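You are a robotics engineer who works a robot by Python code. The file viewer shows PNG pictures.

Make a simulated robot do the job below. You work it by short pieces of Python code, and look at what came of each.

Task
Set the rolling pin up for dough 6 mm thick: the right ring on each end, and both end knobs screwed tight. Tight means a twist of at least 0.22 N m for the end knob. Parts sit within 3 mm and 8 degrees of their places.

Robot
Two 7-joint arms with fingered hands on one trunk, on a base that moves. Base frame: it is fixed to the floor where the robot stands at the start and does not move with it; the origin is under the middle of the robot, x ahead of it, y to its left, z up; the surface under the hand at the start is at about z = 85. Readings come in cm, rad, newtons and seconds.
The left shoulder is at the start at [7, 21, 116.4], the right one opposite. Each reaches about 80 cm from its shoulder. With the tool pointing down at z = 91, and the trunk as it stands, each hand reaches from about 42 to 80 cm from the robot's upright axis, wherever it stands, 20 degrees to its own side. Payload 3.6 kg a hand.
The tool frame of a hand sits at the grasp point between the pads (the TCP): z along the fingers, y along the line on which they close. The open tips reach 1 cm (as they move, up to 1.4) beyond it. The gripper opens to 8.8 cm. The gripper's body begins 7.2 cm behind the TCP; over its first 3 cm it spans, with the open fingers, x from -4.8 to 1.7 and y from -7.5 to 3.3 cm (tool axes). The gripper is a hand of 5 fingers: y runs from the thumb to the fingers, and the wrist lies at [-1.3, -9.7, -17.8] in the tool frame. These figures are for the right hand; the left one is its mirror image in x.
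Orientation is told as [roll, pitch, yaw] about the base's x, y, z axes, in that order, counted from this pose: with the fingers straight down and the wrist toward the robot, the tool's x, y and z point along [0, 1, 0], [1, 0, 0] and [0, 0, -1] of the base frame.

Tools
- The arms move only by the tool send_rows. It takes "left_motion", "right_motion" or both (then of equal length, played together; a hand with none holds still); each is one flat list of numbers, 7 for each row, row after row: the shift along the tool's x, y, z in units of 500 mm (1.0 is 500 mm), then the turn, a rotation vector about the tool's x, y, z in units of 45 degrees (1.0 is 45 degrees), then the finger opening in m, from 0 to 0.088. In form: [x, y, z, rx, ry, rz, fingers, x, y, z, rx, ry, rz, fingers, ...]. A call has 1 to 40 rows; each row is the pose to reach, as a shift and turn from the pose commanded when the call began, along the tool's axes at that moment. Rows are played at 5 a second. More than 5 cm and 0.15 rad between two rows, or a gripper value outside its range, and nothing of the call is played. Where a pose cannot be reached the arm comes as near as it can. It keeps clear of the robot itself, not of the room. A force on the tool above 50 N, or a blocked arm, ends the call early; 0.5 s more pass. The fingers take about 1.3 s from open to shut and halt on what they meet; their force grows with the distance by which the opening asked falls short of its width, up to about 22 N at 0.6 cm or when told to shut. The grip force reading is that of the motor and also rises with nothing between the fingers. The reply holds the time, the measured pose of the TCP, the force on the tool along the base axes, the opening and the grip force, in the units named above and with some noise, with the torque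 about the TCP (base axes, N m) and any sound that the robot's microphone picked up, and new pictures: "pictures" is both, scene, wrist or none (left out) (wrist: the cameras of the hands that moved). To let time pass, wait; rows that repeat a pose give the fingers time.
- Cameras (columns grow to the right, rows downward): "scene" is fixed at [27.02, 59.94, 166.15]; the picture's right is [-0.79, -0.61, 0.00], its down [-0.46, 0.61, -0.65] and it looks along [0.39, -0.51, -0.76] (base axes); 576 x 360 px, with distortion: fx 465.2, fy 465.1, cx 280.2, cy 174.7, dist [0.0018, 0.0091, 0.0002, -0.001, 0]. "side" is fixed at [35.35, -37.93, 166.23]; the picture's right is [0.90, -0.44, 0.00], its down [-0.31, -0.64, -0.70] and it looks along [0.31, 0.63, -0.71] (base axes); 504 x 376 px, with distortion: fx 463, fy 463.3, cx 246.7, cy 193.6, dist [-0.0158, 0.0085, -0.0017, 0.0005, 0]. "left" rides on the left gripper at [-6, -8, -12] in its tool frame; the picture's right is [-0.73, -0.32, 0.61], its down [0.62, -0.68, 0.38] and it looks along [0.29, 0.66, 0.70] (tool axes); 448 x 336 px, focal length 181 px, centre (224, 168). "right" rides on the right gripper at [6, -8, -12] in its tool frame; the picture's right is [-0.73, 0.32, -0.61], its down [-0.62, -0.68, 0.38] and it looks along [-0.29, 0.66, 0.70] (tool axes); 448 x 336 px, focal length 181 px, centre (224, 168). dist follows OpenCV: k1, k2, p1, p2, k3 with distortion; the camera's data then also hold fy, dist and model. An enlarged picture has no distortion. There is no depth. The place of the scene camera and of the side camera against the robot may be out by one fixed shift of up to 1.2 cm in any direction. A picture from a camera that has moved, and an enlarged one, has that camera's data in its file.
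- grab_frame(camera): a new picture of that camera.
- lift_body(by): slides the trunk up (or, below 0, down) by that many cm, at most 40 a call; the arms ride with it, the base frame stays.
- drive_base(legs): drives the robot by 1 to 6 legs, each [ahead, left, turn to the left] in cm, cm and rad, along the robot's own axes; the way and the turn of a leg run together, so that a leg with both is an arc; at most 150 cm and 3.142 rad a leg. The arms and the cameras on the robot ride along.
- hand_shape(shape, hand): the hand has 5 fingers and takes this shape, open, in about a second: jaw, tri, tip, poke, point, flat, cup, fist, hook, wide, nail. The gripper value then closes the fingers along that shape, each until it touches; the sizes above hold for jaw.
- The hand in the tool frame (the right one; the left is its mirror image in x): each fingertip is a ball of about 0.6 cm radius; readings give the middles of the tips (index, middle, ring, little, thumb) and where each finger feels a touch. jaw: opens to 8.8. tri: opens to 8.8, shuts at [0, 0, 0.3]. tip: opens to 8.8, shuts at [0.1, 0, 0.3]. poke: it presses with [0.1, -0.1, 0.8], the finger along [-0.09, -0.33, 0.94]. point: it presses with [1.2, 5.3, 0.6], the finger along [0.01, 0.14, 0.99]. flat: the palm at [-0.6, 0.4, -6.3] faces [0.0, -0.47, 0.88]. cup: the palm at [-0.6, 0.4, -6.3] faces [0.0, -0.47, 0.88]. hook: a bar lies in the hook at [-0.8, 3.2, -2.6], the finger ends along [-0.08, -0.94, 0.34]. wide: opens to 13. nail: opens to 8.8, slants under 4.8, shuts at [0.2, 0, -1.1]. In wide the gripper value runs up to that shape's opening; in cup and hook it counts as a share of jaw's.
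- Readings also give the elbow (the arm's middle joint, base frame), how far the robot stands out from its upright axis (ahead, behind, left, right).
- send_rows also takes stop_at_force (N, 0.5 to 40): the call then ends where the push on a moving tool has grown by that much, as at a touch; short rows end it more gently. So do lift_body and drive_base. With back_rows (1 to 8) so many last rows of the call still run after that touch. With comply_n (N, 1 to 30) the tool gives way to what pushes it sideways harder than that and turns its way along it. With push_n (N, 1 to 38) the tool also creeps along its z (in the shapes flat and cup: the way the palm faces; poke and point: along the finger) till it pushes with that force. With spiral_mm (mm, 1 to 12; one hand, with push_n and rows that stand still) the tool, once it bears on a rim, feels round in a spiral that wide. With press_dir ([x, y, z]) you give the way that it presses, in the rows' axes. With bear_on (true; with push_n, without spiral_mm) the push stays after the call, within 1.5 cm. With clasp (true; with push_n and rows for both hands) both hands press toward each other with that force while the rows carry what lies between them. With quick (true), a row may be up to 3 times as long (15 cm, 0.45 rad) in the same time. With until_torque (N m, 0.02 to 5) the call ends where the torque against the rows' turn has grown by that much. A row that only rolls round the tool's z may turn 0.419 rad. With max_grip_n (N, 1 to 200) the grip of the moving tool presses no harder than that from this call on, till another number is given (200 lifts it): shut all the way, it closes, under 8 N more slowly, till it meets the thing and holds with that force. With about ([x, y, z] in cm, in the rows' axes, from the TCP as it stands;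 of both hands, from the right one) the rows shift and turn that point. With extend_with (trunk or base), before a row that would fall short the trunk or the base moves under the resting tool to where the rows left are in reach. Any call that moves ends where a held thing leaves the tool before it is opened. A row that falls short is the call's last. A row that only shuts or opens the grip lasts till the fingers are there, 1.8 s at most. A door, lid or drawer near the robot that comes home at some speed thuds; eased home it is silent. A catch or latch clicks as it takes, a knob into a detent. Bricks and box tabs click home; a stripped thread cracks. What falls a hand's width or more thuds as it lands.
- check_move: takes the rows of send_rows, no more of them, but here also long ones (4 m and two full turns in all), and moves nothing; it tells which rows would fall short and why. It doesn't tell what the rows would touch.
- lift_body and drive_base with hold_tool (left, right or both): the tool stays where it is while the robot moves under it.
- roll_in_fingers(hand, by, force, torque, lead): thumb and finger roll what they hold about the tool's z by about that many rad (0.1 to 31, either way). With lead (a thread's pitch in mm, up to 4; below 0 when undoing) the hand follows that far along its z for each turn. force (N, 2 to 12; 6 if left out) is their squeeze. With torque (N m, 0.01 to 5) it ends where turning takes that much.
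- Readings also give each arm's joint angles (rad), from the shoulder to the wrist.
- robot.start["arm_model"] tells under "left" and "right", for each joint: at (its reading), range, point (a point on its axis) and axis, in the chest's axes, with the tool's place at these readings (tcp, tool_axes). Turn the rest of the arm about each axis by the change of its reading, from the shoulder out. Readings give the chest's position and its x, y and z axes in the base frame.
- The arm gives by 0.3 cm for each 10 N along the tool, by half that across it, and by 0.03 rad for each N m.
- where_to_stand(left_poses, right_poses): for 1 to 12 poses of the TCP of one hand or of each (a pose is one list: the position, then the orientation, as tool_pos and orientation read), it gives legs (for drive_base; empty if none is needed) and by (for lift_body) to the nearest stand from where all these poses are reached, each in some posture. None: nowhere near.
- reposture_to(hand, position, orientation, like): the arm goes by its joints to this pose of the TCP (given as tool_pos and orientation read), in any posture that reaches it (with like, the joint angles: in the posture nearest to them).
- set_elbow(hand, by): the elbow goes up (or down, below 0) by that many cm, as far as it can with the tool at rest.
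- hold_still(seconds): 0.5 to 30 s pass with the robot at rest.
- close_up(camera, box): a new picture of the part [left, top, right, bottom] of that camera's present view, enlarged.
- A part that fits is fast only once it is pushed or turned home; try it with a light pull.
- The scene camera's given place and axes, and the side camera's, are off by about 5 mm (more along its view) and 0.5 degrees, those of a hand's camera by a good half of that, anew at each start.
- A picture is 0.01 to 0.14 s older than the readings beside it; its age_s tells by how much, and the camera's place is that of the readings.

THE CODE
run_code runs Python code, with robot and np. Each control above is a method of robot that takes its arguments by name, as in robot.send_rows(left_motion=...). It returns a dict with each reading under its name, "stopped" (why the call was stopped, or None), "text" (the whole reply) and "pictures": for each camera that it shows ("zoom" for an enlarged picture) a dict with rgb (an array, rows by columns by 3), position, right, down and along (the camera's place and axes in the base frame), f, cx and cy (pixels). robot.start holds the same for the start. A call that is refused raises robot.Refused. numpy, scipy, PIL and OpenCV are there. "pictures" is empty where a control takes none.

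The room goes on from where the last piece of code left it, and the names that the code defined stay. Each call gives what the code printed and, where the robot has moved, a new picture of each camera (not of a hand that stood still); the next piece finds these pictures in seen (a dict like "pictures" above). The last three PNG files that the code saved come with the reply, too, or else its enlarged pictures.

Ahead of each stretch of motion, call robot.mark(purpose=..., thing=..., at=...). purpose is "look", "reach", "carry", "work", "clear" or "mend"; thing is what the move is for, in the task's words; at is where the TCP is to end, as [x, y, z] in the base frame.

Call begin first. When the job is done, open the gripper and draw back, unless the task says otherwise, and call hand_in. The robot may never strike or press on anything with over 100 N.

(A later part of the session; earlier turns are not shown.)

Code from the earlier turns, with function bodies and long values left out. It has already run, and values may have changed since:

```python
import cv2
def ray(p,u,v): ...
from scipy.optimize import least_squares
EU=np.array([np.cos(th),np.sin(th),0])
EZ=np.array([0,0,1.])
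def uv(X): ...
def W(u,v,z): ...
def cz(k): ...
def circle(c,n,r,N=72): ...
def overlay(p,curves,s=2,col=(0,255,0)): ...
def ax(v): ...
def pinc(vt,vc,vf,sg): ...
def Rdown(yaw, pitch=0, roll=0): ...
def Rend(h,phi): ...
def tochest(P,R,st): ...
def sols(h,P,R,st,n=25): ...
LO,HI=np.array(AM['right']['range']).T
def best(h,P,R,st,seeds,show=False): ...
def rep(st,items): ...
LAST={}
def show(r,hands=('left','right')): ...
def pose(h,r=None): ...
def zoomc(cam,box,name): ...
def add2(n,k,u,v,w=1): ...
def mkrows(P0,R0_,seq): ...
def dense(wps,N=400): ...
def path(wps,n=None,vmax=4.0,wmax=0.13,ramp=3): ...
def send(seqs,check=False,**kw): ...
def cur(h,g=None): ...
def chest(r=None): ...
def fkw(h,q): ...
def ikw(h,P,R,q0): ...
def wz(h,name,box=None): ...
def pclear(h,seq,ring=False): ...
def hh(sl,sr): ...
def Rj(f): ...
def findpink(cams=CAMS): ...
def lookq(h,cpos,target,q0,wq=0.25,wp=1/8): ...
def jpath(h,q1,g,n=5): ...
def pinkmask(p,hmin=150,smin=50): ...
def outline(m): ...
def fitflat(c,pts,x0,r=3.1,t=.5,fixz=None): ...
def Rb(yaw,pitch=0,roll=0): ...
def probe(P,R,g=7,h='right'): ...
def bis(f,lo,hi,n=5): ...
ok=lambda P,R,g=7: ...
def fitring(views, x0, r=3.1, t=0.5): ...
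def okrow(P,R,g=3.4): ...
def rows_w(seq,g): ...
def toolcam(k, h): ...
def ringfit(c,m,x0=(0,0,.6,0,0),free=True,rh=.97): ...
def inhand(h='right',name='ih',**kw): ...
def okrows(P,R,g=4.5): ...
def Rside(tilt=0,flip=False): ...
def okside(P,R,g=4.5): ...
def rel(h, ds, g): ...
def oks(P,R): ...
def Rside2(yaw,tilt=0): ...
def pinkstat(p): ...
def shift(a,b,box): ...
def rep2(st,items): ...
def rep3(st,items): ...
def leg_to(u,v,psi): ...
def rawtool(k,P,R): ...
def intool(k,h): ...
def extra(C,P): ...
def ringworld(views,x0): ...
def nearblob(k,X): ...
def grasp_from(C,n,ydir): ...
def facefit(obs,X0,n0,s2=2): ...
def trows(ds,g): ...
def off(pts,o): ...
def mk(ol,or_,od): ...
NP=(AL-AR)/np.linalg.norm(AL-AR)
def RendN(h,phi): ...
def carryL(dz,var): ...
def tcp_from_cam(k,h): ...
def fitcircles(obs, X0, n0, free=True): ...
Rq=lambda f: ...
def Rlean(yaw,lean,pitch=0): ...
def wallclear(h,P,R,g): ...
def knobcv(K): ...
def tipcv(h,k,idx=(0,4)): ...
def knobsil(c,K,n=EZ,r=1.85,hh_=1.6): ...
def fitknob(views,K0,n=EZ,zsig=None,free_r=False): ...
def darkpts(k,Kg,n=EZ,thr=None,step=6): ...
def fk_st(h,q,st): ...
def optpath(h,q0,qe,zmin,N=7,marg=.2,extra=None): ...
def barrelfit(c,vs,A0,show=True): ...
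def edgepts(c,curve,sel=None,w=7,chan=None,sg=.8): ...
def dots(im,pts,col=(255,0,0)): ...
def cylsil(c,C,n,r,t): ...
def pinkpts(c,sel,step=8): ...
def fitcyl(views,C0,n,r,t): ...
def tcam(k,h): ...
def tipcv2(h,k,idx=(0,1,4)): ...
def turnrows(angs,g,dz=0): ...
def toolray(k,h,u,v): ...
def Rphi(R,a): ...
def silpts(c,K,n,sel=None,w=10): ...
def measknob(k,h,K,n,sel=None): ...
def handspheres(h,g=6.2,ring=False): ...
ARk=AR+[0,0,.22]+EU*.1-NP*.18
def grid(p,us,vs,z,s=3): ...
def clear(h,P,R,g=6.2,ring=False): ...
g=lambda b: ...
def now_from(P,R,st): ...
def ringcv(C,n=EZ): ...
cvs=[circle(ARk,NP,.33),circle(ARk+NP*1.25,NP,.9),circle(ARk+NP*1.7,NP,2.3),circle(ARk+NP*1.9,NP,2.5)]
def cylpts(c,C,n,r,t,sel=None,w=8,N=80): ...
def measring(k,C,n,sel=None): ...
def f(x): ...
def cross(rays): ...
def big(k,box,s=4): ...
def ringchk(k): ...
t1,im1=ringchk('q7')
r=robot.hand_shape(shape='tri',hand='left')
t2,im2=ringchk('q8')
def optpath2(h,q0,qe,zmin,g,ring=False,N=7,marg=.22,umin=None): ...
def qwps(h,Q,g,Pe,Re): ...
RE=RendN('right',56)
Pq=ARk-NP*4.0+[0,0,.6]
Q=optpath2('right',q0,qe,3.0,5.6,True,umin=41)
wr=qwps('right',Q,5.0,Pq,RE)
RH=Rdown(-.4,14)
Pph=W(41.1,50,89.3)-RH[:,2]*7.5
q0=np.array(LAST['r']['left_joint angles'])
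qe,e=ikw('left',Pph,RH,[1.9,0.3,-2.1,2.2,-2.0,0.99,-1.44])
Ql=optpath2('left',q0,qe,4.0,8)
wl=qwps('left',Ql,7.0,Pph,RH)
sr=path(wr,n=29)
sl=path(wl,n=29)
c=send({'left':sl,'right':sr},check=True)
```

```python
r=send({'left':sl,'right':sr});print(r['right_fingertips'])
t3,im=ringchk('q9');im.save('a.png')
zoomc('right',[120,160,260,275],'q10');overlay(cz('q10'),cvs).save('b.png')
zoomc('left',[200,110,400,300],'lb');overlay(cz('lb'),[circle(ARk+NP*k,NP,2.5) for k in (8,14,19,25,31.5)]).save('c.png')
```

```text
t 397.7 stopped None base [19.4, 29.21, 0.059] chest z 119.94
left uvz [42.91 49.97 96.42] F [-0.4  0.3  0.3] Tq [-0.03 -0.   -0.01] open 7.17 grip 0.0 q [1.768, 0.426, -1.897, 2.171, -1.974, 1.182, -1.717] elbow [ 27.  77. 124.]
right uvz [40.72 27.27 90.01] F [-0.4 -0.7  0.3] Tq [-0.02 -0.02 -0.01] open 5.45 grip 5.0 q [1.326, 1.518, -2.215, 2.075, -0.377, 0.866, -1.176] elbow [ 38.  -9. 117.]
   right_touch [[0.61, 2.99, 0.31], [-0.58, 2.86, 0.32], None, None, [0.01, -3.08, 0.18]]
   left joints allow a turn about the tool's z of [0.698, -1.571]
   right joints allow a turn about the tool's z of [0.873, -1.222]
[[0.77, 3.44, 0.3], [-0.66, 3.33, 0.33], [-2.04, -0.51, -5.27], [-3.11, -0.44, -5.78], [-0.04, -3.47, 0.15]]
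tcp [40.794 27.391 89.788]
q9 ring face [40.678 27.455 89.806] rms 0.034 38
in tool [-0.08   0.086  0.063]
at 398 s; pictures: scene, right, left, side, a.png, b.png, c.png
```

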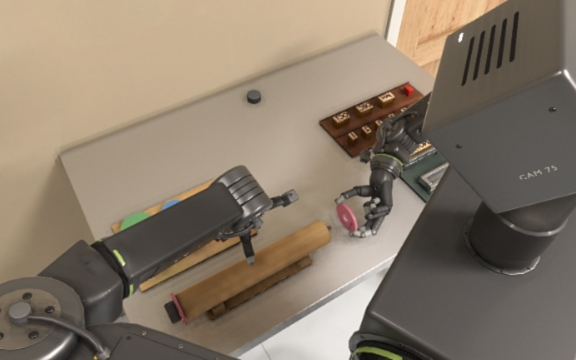

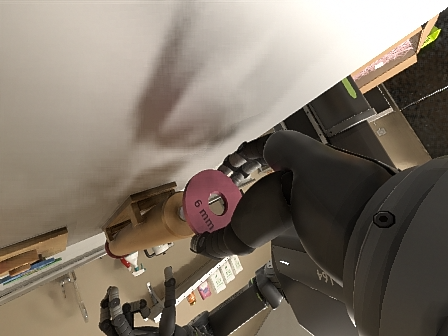

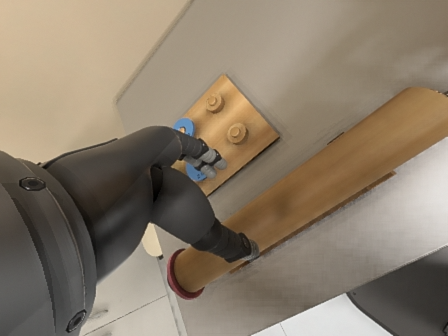

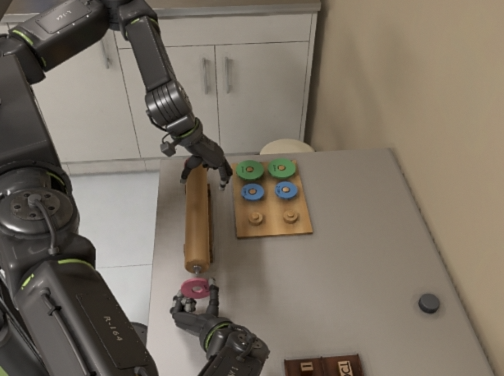

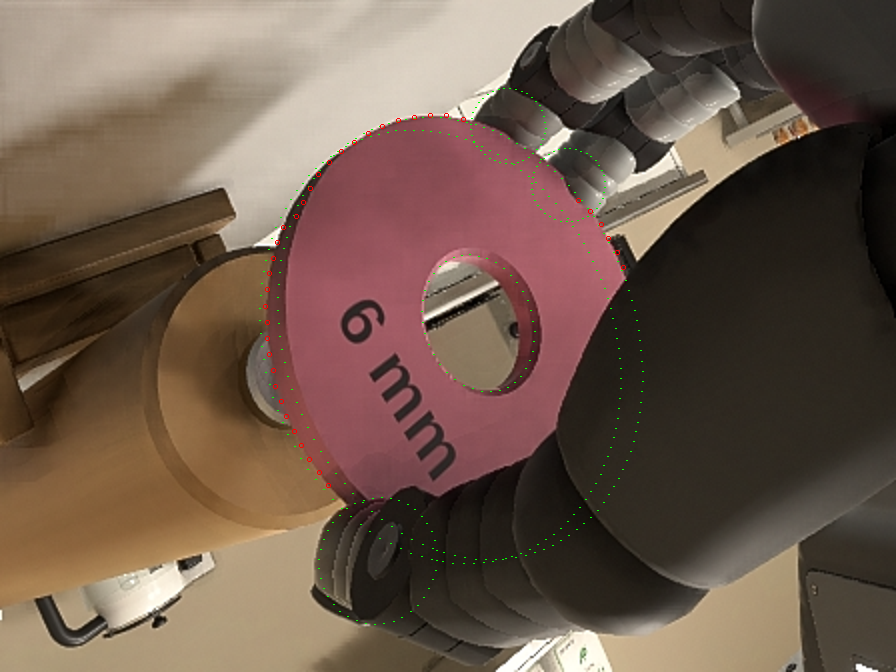

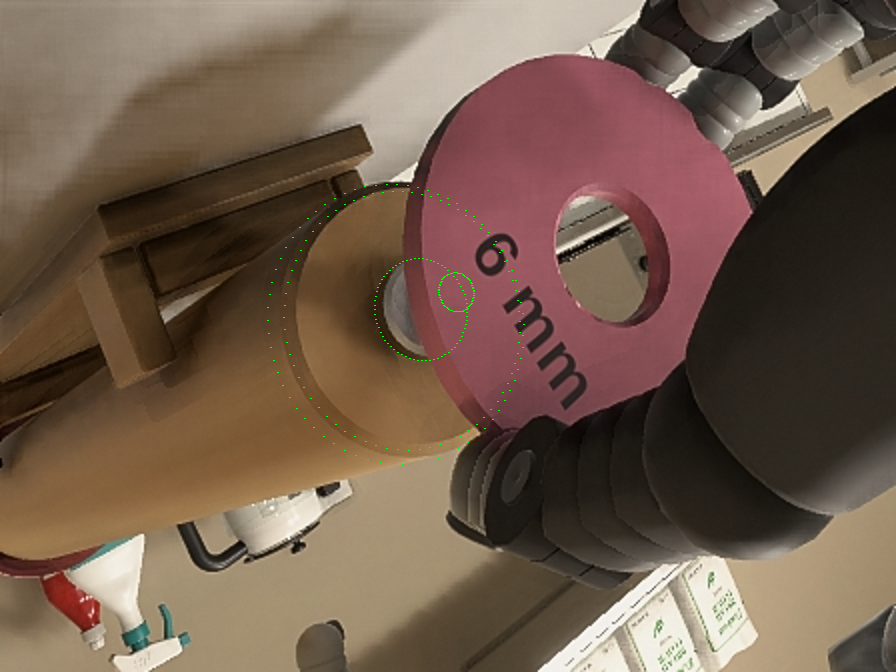

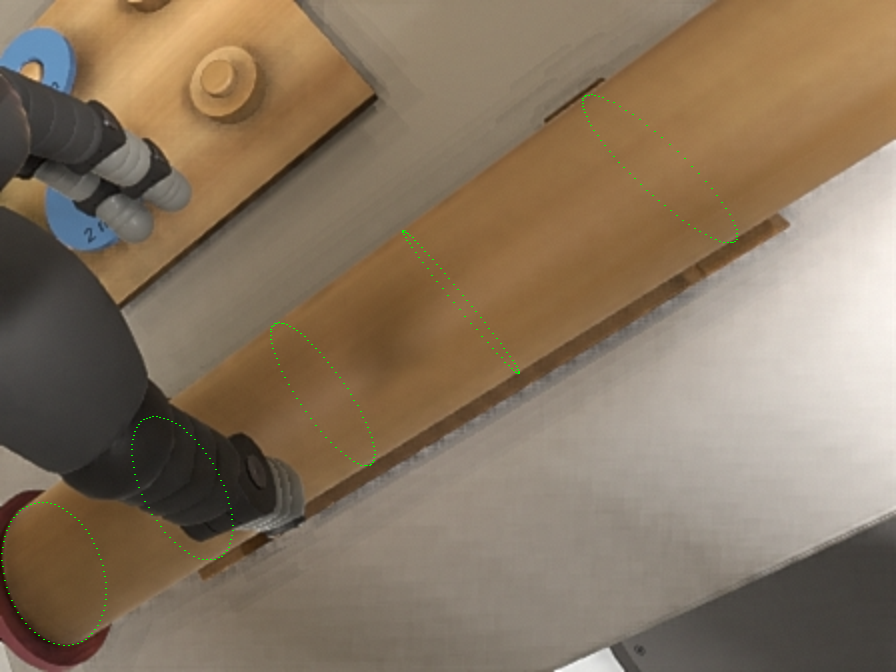

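```python
def fitbar(k,h,vs,A0):
    c=cz(k);pts=barrelfit(c,vs,A0)
    def f(x):
        C=A0+EU*x[0]+EZ*x[1];o=[]
        for u,v in pts:
            O,d=ray(c,u,v);n=np.cross(d,NP);n/=np.linalg.norm(n);o.append(abs((C-O)@n)-2.5)
        return o
    s=least_squares(f,[0,0],loss='soft_l1',f_scale=.02);P,R=tcp_from_cam(k,h);Cb=A0+EU*s.x[0]+EZ*s.x[1];Cb=Cb+NP*((P-Cb)@NP)
    print('barrel',uv(Cb),'tcp',uv(P),'in tool',R.T@(Cb-P),'res',np.round(np.median(np.abs(s.fun)),3),len(pts));return R.T@(Cb-P)
tb=fitbar('lb','left',np.arange(10,19,.6),ARk)
d=tb-[0,0,.38];d[0]=0
robot.mark(purpose='reach',thing='rolling pin',at=[float(x) for x in W(41.1,50,89.65)])
r=robot.send_rows(left_motion=trows([d*f for f in (.06,.22,.45,.68,.86,.96,1,1)],6.8),stop_at_force=4);show(r)
zoomc('left',[215,60,400,260],'lb2');tb=fitbar('lb2','left',np.arange(8,15,.5),ARk)
overlay(cz('lb2'),[circle(ARk+NP*k,NP,2.5) for k in (8,14,19)]+tipcv2('left','lb2')).save('c.png')
```

```text
barrel [40.751 49.955 90.588] tcp [43.015 49.942 96.303] in tool [-0.016 -0.805  6.095] res 0.002 30
t 400.6 stopped None base [19.4, 29.21, 0.059] chest z 119.94
left uvz [40.72 49.97 91.1 ] F [-0.6  0.1 -0.1] Tq [0.03 0.   0.05] open 7.08 grip 0.1 q [1.655, 0.426, -1.986, 2.211, -2.171, 1.171, -1.616] elbow [ 27.  77. 121.]
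right uvz [40.69 27.27 90.02] F [ 0.1 -0.4  0.2] Tq [-0.03 -0.    0.  ] open 5.45 grip 4.8 q [1.326, 1.52, -2.215, 2.075, -0.379, 0.866, -1.176] elbow [ 38.  -9. 117.]
   right_touch [[0.63, 2.98, 0.31], [-0.58, 2.91, 0.28], None, None, [-0.01, -3.12, 0.2]]
   left joints allow a turn about the tool's z of [0.873, -1.92]
barrel [41.147 50.01  89.319] tcp [40.824 50.013 91.129] in tool [-0.002  0.755  1.677] res 0.006 28
at 401 s; pictures: scene, left, side, c.png
```

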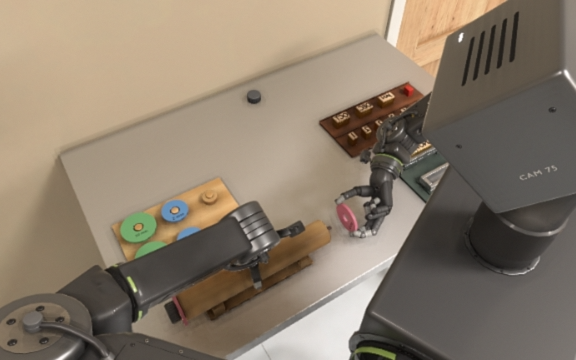

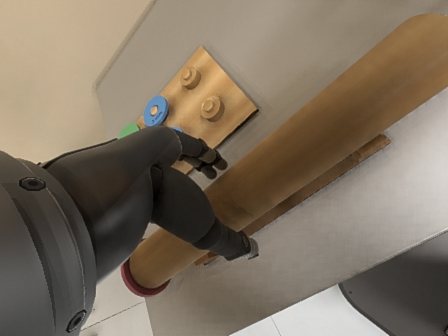

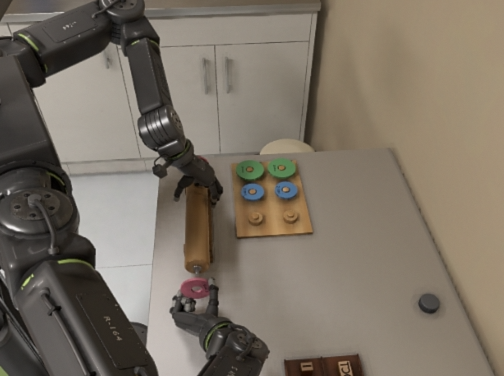

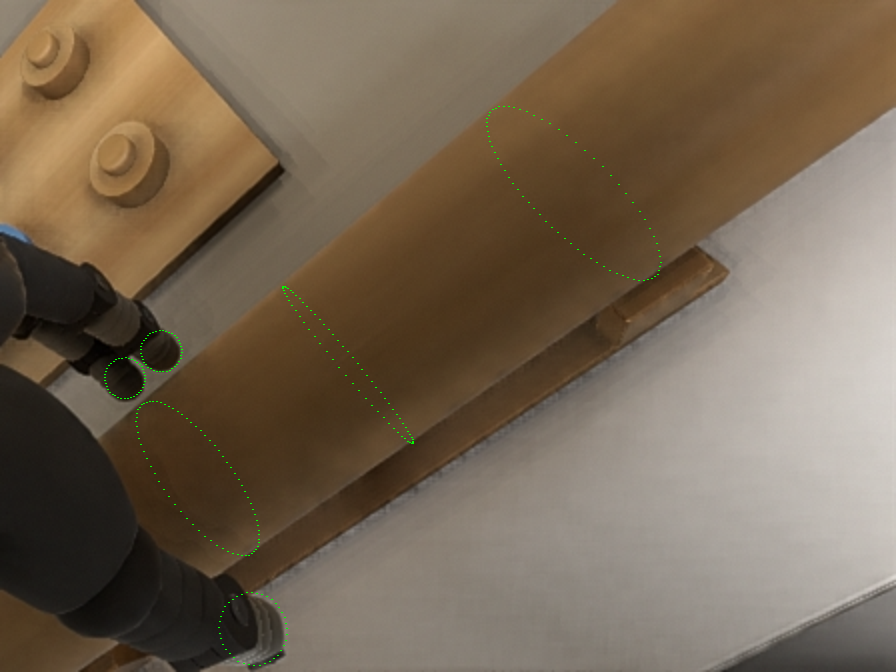

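```python
d=np.array([0,.74,1.33])
rows=trows([d*np.array([1,min(1,f*1.4),f]) for f in (.25,.6,.9,1,1,1)],6.4)+trows([d],5.4)+trows([d],4.9)+trows([d]*3,3.6)
r=robot.send_rows(left_motion=rows,max_grip_n=200);show(r);print(r['left_fingertips'])
robot.mark(purpose='carry',thing='6 mm ring',at=[float(x) for x in ARk+NP*1.15])
zoomc('right',[150,160,250,265],'q11');zoomc('side',[178,255,220,305],'q11s');zoomc('scene',[312,198,368,248],'q11c')
P,R=tcp_from_cam('q11','right');Cin=np.array([-.05,.07,.03]);rc=ringcv(P+R@Cin,-R[:,2])
for k,n in(('q11','a'),('q11s','b'),('q11c','c')): overlay(cz(k),cvs+rc).save(n+'.png')
print(uv(P),uv(R[:,2]))
```

```text
t 403.5 stopped None base [19.4, 29.21, 0.059] chest z 119.99
left uvz [41.19 50.13 89.61] F [ 0.3 -0.2 -0.6] Tq [ 0.01 -0.01 -0.01] open 3.97 grip 14.9 q [1.642, 0.407, -2.026, 2.182, -2.206, 1.14, -1.599] elbow [ 28.  77. 121.]
right uvz [40.71 27.28 90.01] F [-0.8  0.2 -0.3] Tq [-0.01 -0.   -0.03] open 5.45 grip 5.0 q [1.304, 1.518, -2.194, 2.075, -0.379, 0.866, -1.178] elbow [ 38.  -9. 117.]
   left_mean force [0.29, -0.23, 0.16]
   left_touch [[-0.69, 2.51, 0.31], [0.66, 2.5, 0.3], None, None, [0.0, -2.38, 0.21]]
   right_mean force [-0.14, 0.07, -0.07]
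   right_touch [[0.58, 2.89, 0.35], [-0.62, 2.91, 0.27], None, None, [0.0, -3.08, 0.22]]
   left joints allow a turn about the tool's z of [0.873, -1.92]
[[-0.73, 2.85, 0.3], [0.74, 2.87, 0.29], [2.03, -0.58, -5.41], [3.13, -0.54, -5.91], [0.0, -2.87, 0.38]]
[40.773 27.395 89.79 ] [ 0.002  1.    -0.004]
at 404 s; pictures: scene, left, side, a.png, b.png, c.png
```

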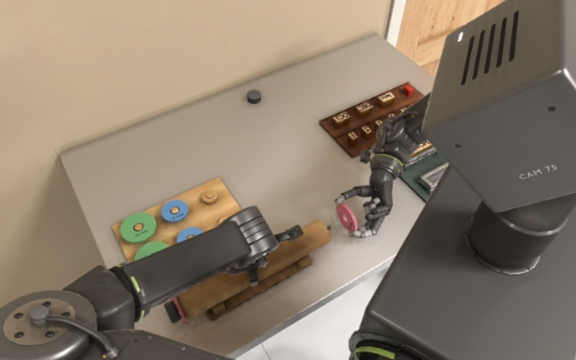

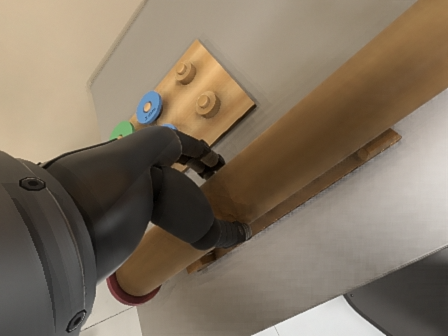

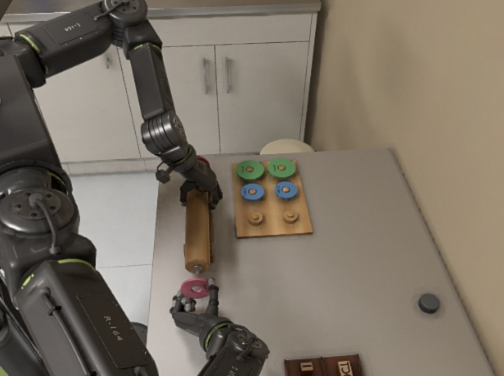

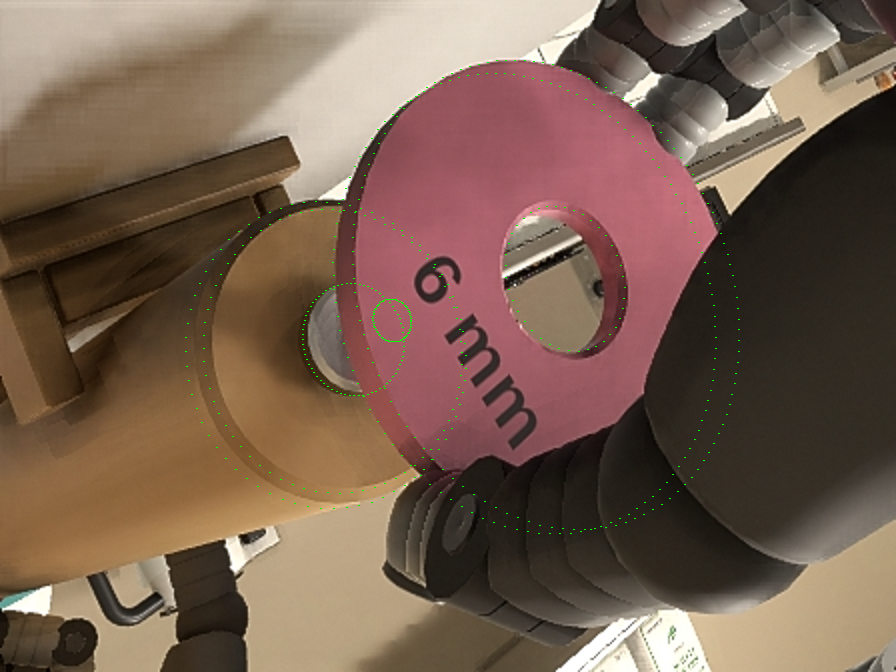

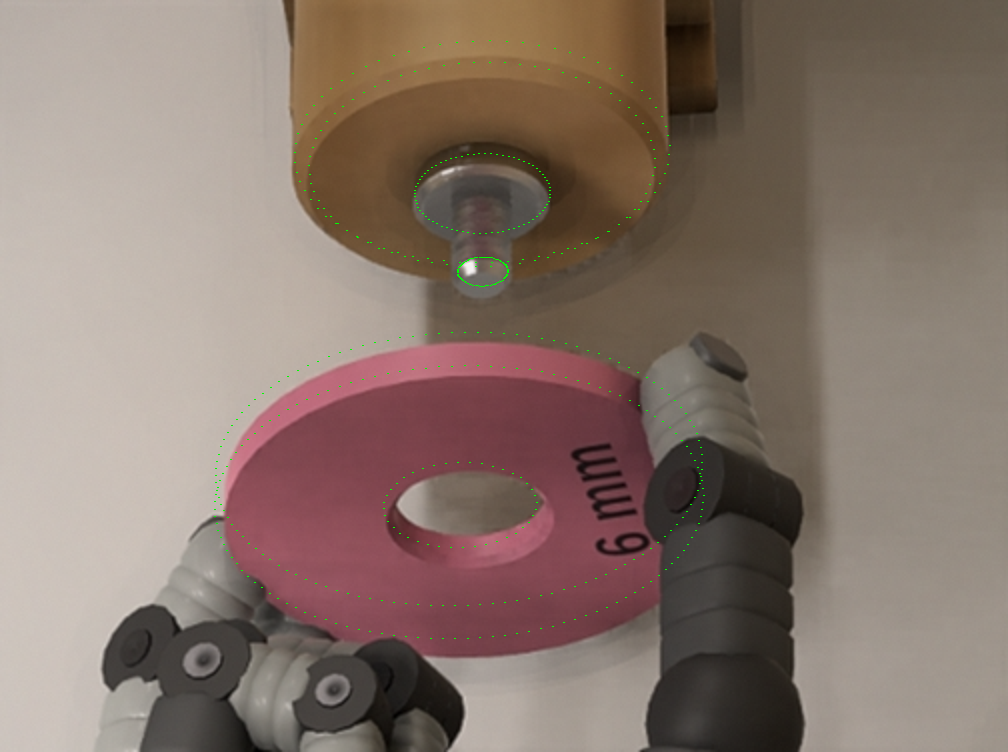

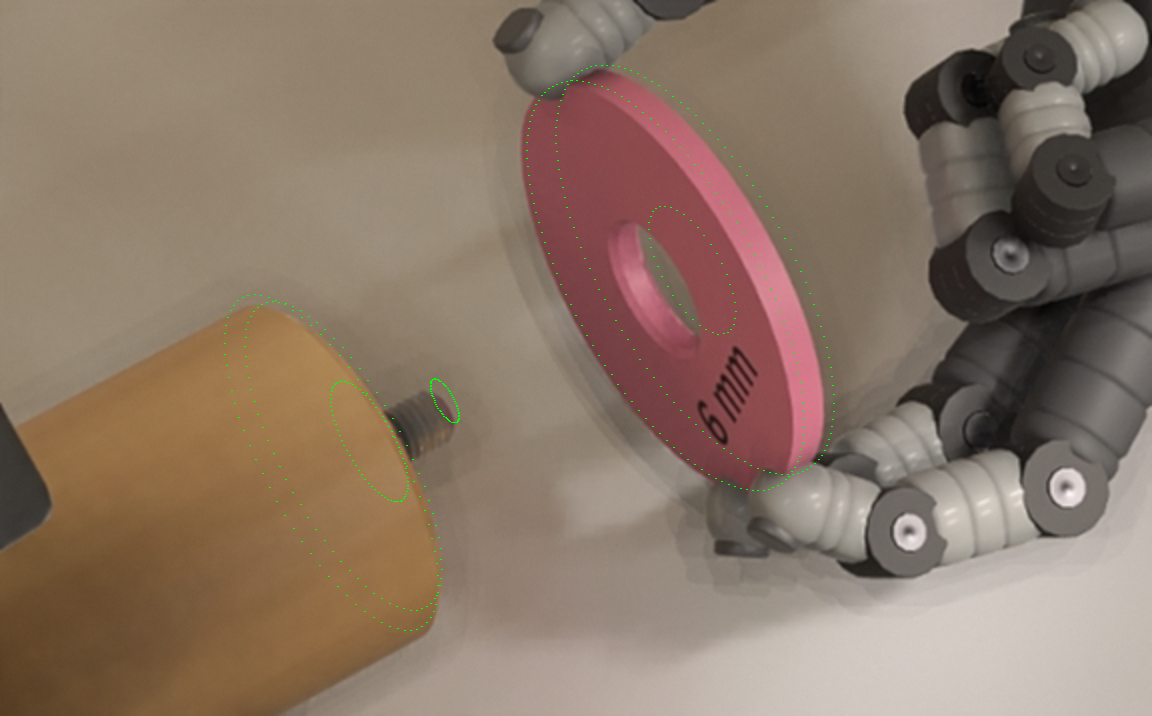

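```python
def fitcyl2(views,C0,n0,r,t):
    a=np.cross(n0,[.3,.5,.8]);a/=np.linalg.norm(a);b=np.cross(n0,a)
    nn=lambda x:(n0+a*x[3]+b*x[4])/np.linalg.norm(n0+a*x[3]+b*x[4])
    def f(x):
        o=[]
        for c,pts in views:
            H=cylsil(c,x[:3],nn(x),r,t);sc=np.linalg.norm(x[:3]-c['position'])/c['f'];o+=[cv2.pointPolygonTest(H,(u/2-.25,v/2-.25),True)*sc for u,v in pts]
        return np.array(o)
    x0=np.r_[C0,0,0];s=least_squares(lambda d:f(x0+d-5),np.full(5,5.),diff_step=1e-3,loss='soft_l1',f_scale=.02);x=x0+s.x-5
    return x[:3],nn(x),round(float(np.sqrt(np.mean(s.fun**2))),3)
def t2(*obs):
    X,res=cross([(*ray(cz(k),u/2-.25,v/2-.25),k) for k,u,v in obs]);print('  ',uv(X),res);return X
cs,cc=cz('q11s'),cz('q11c');Cg=P+R@Cin;ng=-R[:,2]
for w in (12,5):
    ps=cylpts(cs,Cg,ng,3.1,.5,lambda x,y:(x<620 and y<490) or (y>630 and x>470) or (y>590 and 560<x<650),w)
    pc=cylpts(cc,Cg,ng,3.1,.5,lambda x,y:110<y<440,w)
    Cg,ng,e=fitcyl2([(cs,ps),(cc,pc)],Cg,ng,3.1,.5)
print('ring hand-side face',uv(Cg),uv(ng),e)
Sg=t2(('q11s',482,283),('q11c',441,407))
pf=edgepts(cs,circle(Sg+NP*1.7,NP,2.27,60),lambda x,y:y<230,w=5);pc2=edgepts(cc,circle(Sg+NP*1.7,NP,2.27,60),lambda x,y:(x>300 and y<390) or (x>415 and 470<y<590),w=5)
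Fg,nf,e=fitcircles([(cs,2.27,0,pf),(cc,2.27,0,pc2)],Sg+NP*1.7,NP,free=False);print('barrel face',uv(Fg),e)
cv_=ringcv(Cg,ng)+[circle(Sg,NP,.33),circle(Fg,NP,2.27),circle(Sg+NP*1.25,NP,.9)]
dots(dots(overlay(cs,cv_),ps),pf).save('a.png');dots(dots(overlay(cc,cv_),pc),pc2).save('b.png')
off=Sg-(Cg-ng*.25);print('stud - ring mid',uv(off),'across',uv(off-NP*(off@NP)))
```

```text
ring hand-side face [40.809 27.403 89.52 ] [-0.005 -1.     0.025] 0.013
   [40.982 31.323 89.106] [('q11s', 0.04), ('q11c', 0.04)]
barrel face [40.957 33.011 89.061] 0.034
stud - ring mid [ 0.172  3.67  -0.407] across [ 0.148 -0.001 -0.407]
at 404 s; pictures: a.png, b.png
```

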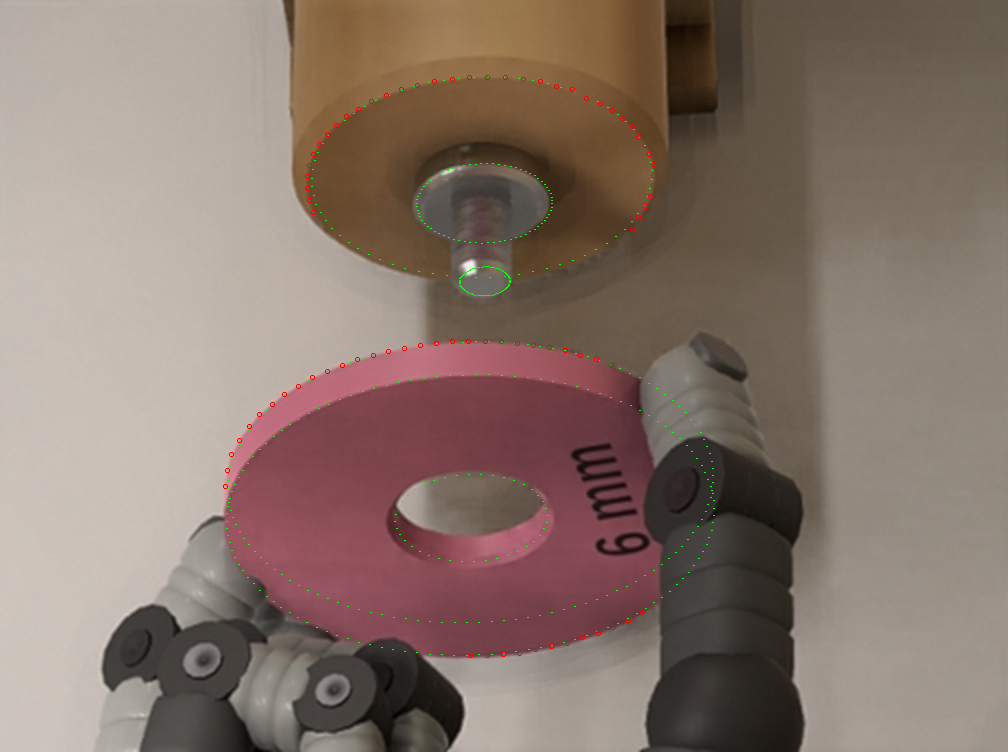

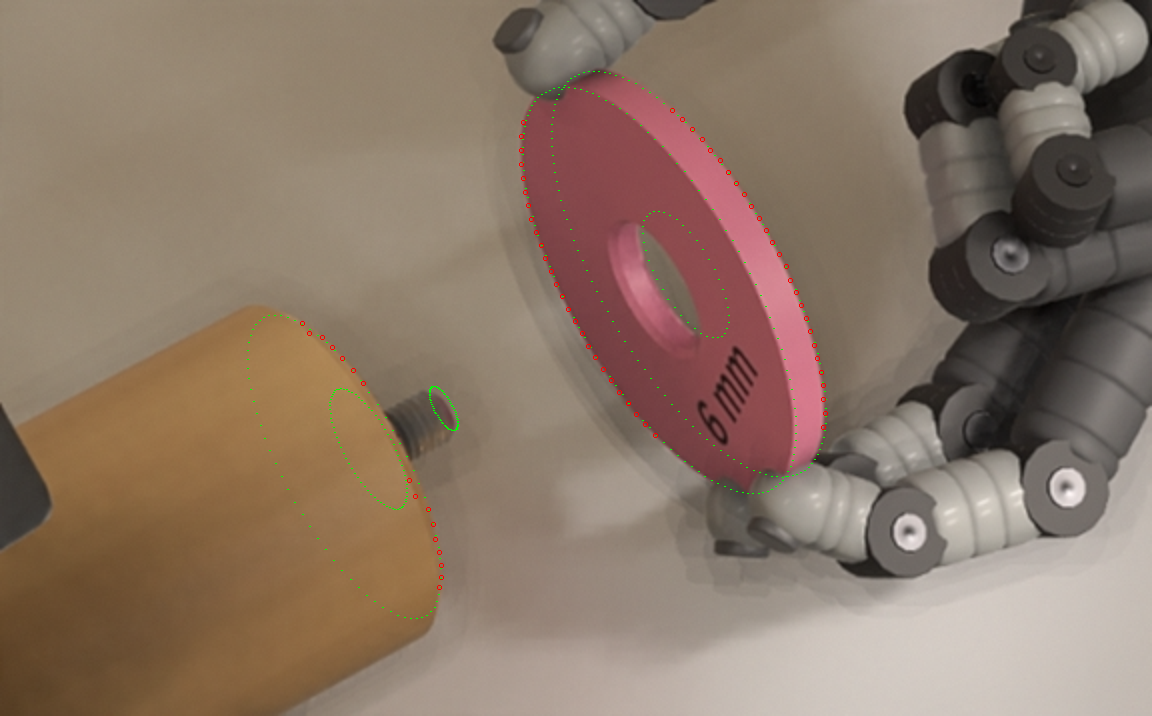

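```python
dl=EU*.14-EZ*.44
ds=[dl*min(1,f*1.8)+NP*4.1*f for f in (.1,.3,.55,.78,.93,1,1)]
r=robot.send_rows(right_motion=rel('right',ds,5.0),stop_at_force=2.5);show(r)
zoomc('right',[165,150,260,262],'q12');zoomc('side',[178,252,220,296],'q12s');zoomc('scene',[308,204,360,250],'q12c')
cs,cc=cz('q12s'),cz('q12c');Cg=Cg+ds[-1]
cv_=ringcv(Cg,ng)+[circle(Sg,NP,.33),circle(Fg,NP,2.27),circle(Sg+NP*1.25,NP,.9)]
overlay(cs,cv_).save('a.png');overlay(cc,cv_).save('b.png')
P,R=tcp_from_cam('q12','right');print(uv(P));overlay(cz('q12'),ringcv(P+R@Cin,-R[:,2])).save('c.png')
```

```text
t 405.7 stopped None base [19.4, 29.21, 0.059] chest z 119.99
left uvz [41.19 50.11 89.61] F [ 0.8 -0.7  0.4] Tq [-0.01 -0.03  0.02] open 4.08 grip 17.8 q [1.642, 0.407, -2.026, 2.183, -2.206, 1.138, -1.599] elbow [ 28.  77. 121.]
right uvz [40.99 31.41 89.49] F [ 0.1 -0.1 -0.4] Tq [-0.01 -0.    0.  ] open 5.45 grip 4.7 q [1.279, 1.396, -2.166, 2.086, -0.328, 0.749, -1.162] elbow [ 41.  -6. 117.]
   left_touch [[-0.68, 2.51, 0.28], [0.67, 2.51, 0.25], None, None, [-0.02, -2.41, 0.25]]
   right_touch [[0.59, 2.89, 0.23], [-0.57, 2.95, 0.28], None, None, [0.04, -3.09, 0.19]]
   right joints allow a turn about the tool's z of [1.047, -0.873]
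[41.086 31.517 89.376]
at 406 s; pictures: scene, right, side, a.png, b.png, c.png
```

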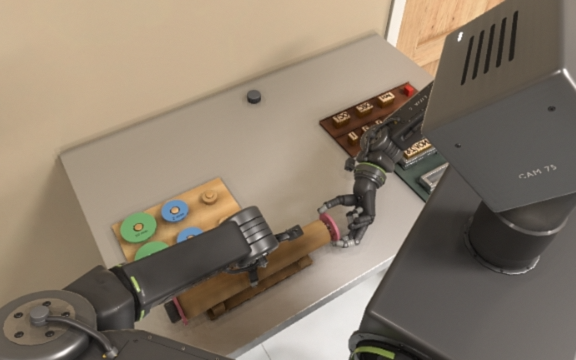

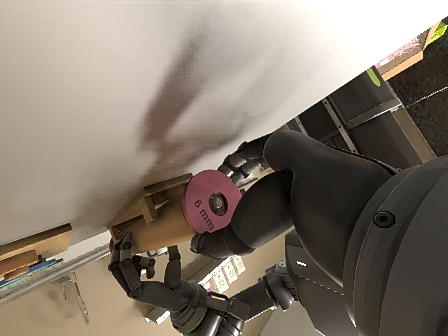

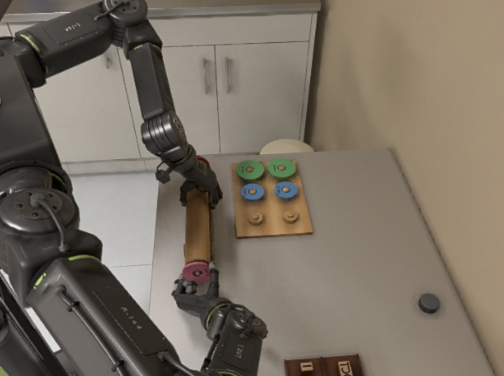

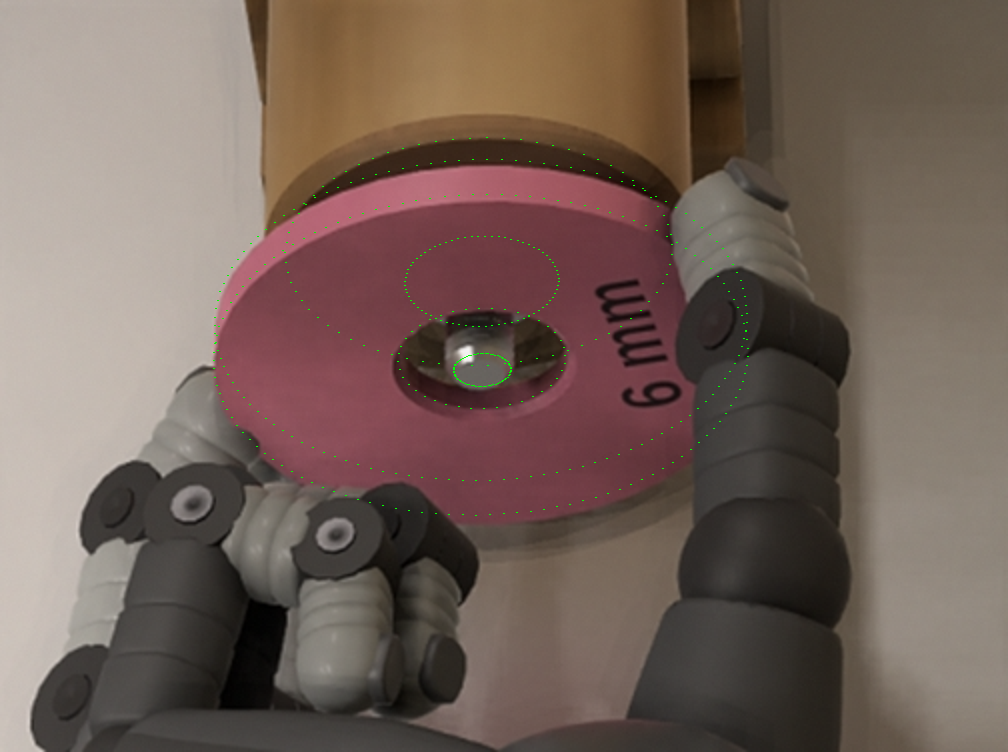

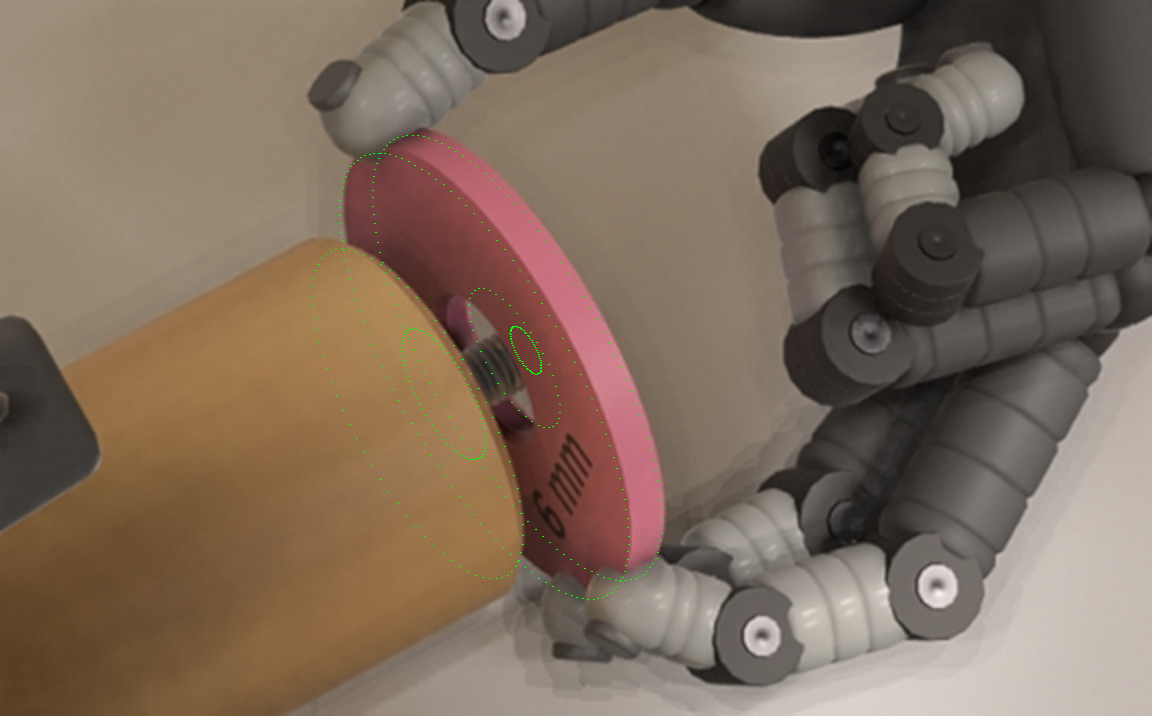

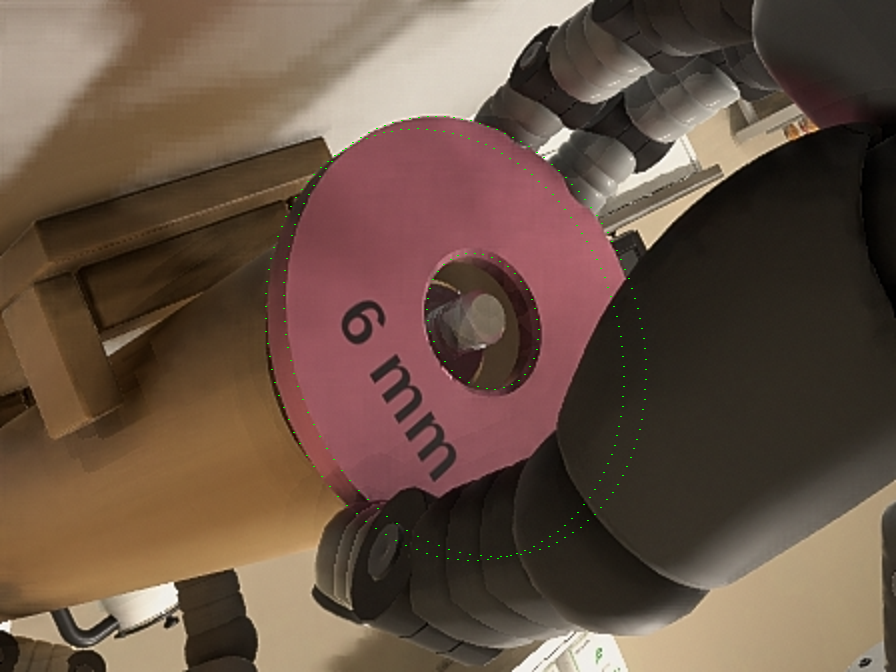

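```python
for w in (10,5):
    ps=cylpts(cs,Cg,ng,3.1,.5,lambda x,y:(x<660 and y<420) or (y>450 and 480<x<690),w)
    pc=cylpts(cc,Cg,ng,3.1,.5,lambda x,y:(x>430 and y<540 and x-y*.55>300) or (x<360 and 170<y<240),w)
    Cg,ng,e=fitcyl2([(cs,ps),(cc,pc)],Cg,ng,3.1,.5)
print('ring hand-side face',uv(Cg),uv(ng),e)
ax=(Sg+Fg-NP*1.7)/2
off=ax-(Cg-ng*.25);print('stud - ring mid',uv(off),'across',uv(off-NP*(off@NP)))
# hand camera: stud tip against the hole
c=cz('q12');O,d=ray(c,484/2-.25,319/2-.25);Ch=P+R@Cin
for k in(0,-.1,-.2): X=O+d*((Ch+NP*k-O)@NP)/(d@NP);print(k,uv(X-Ch))
dots(overlay(cs,ringcv(Cg,ng)),ps).save('a.png');dots(overlay(cc,ringcv(Cg,ng)),pc).save('b.png')
```

```text
ring hand-side face [41.017 31.375 89.15 ] [-0.009 -0.999  0.042] 0.016
stud - ring mid [-0.055 -0.308 -0.056] across [-0.053  0.    -0.056]
0 [ 0.    -0.    -0.009]
-0.1 [ 0.083 -0.101 -0.013]
-0.2 [ 0.165 -0.201 -0.017]
at 406 s; pictures: a.png, b.png
```

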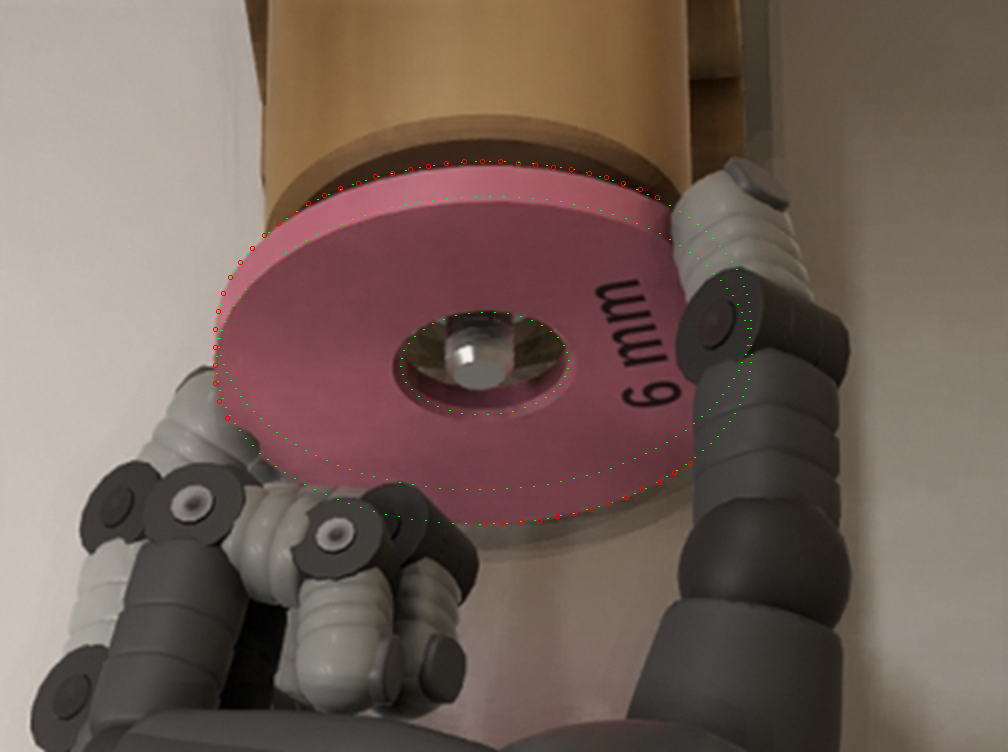

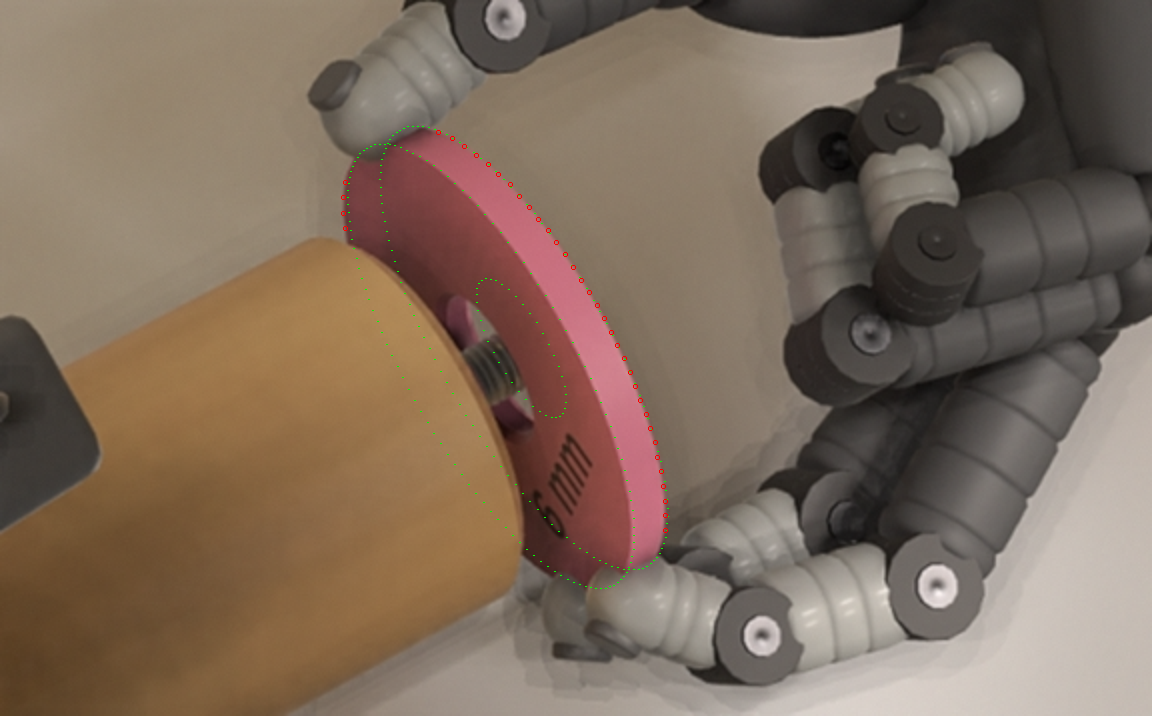

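```python
dl=-EU*.04-EZ*.03
ds=[dl+NP*d for d in (.15,.35,.55,.68,.8,.9,1.0,1.08,1.15,1.2)]
r=robot.send_rows(right_motion=rel('right',ds,5.0),stop_at_force=2.0);show(r)
zoomc('right',[165,150,260,262],'q13');zoomc('side',[178,250,220,292],'q13s');zoomc('scene',[304,206,356,252],'q13c')
cs,cc=cz('q13s'),cz('q13c');Cseat=Fg-NP*.5
cv_=ringcv(Cseat,-NP)
overlay(cs,cv_).save('a.png');overlay(cc,cv_).save('b.png')
P,R=tcp_from_cam('q13','right');print(uv(P));overlay(cz('q13'),ringcv(P+R@Cin,-R[:,2])).save('c.png')
```

```text
t 408.4 stopped stopped in row 10 (right hand): the force on the tool changed by as much as was asked; the commanded pose now lies on the row's line, as far along as the tool got base [19.4, 29.21, 0.059] chest z 119.99
left uvz [41.19 50.14 89.61] F [0.8 1.8 0.6] Tq [0.02 0.03 0.06] open 4.08 grip 17.0 q [1.642, 0.407, -2.026, 2.182, -2.204, 1.138, -1.599] elbow [ 28.  77. 121.]
right uvz [41.15 32.65 89.7 ] F [ 0.1 -0.9 -0.1] Tq [ 0.    0.   -0.05] open 5.45 grip 4.7 q [1.274, 1.365, -2.155, 2.093, -0.318, 0.716, -1.154] elbow [ 42.  -6. 116.]
   left_touch [[-0.69, 2.48, 0.28], [0.78, 2.49, 0.36], None, None, [-0.04, -2.41, 0.26]]
   right_touch [[0.61, 3.0, 0.36], [-0.66, 2.91, 0.3], None, None, [0.01, -3.14, 0.19]]
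   right joints allow a turn about the tool's z of [1.222, -0.698]
   stopped in row 10 (right hand) the force on the tool changed by as much as was asked; the commanded pose now lies on the row's line, as far along as the tool got
[40.991 32.708 89.393]
at 408 s; pictures: scene, right, side, a.png, b.png, c.png
```

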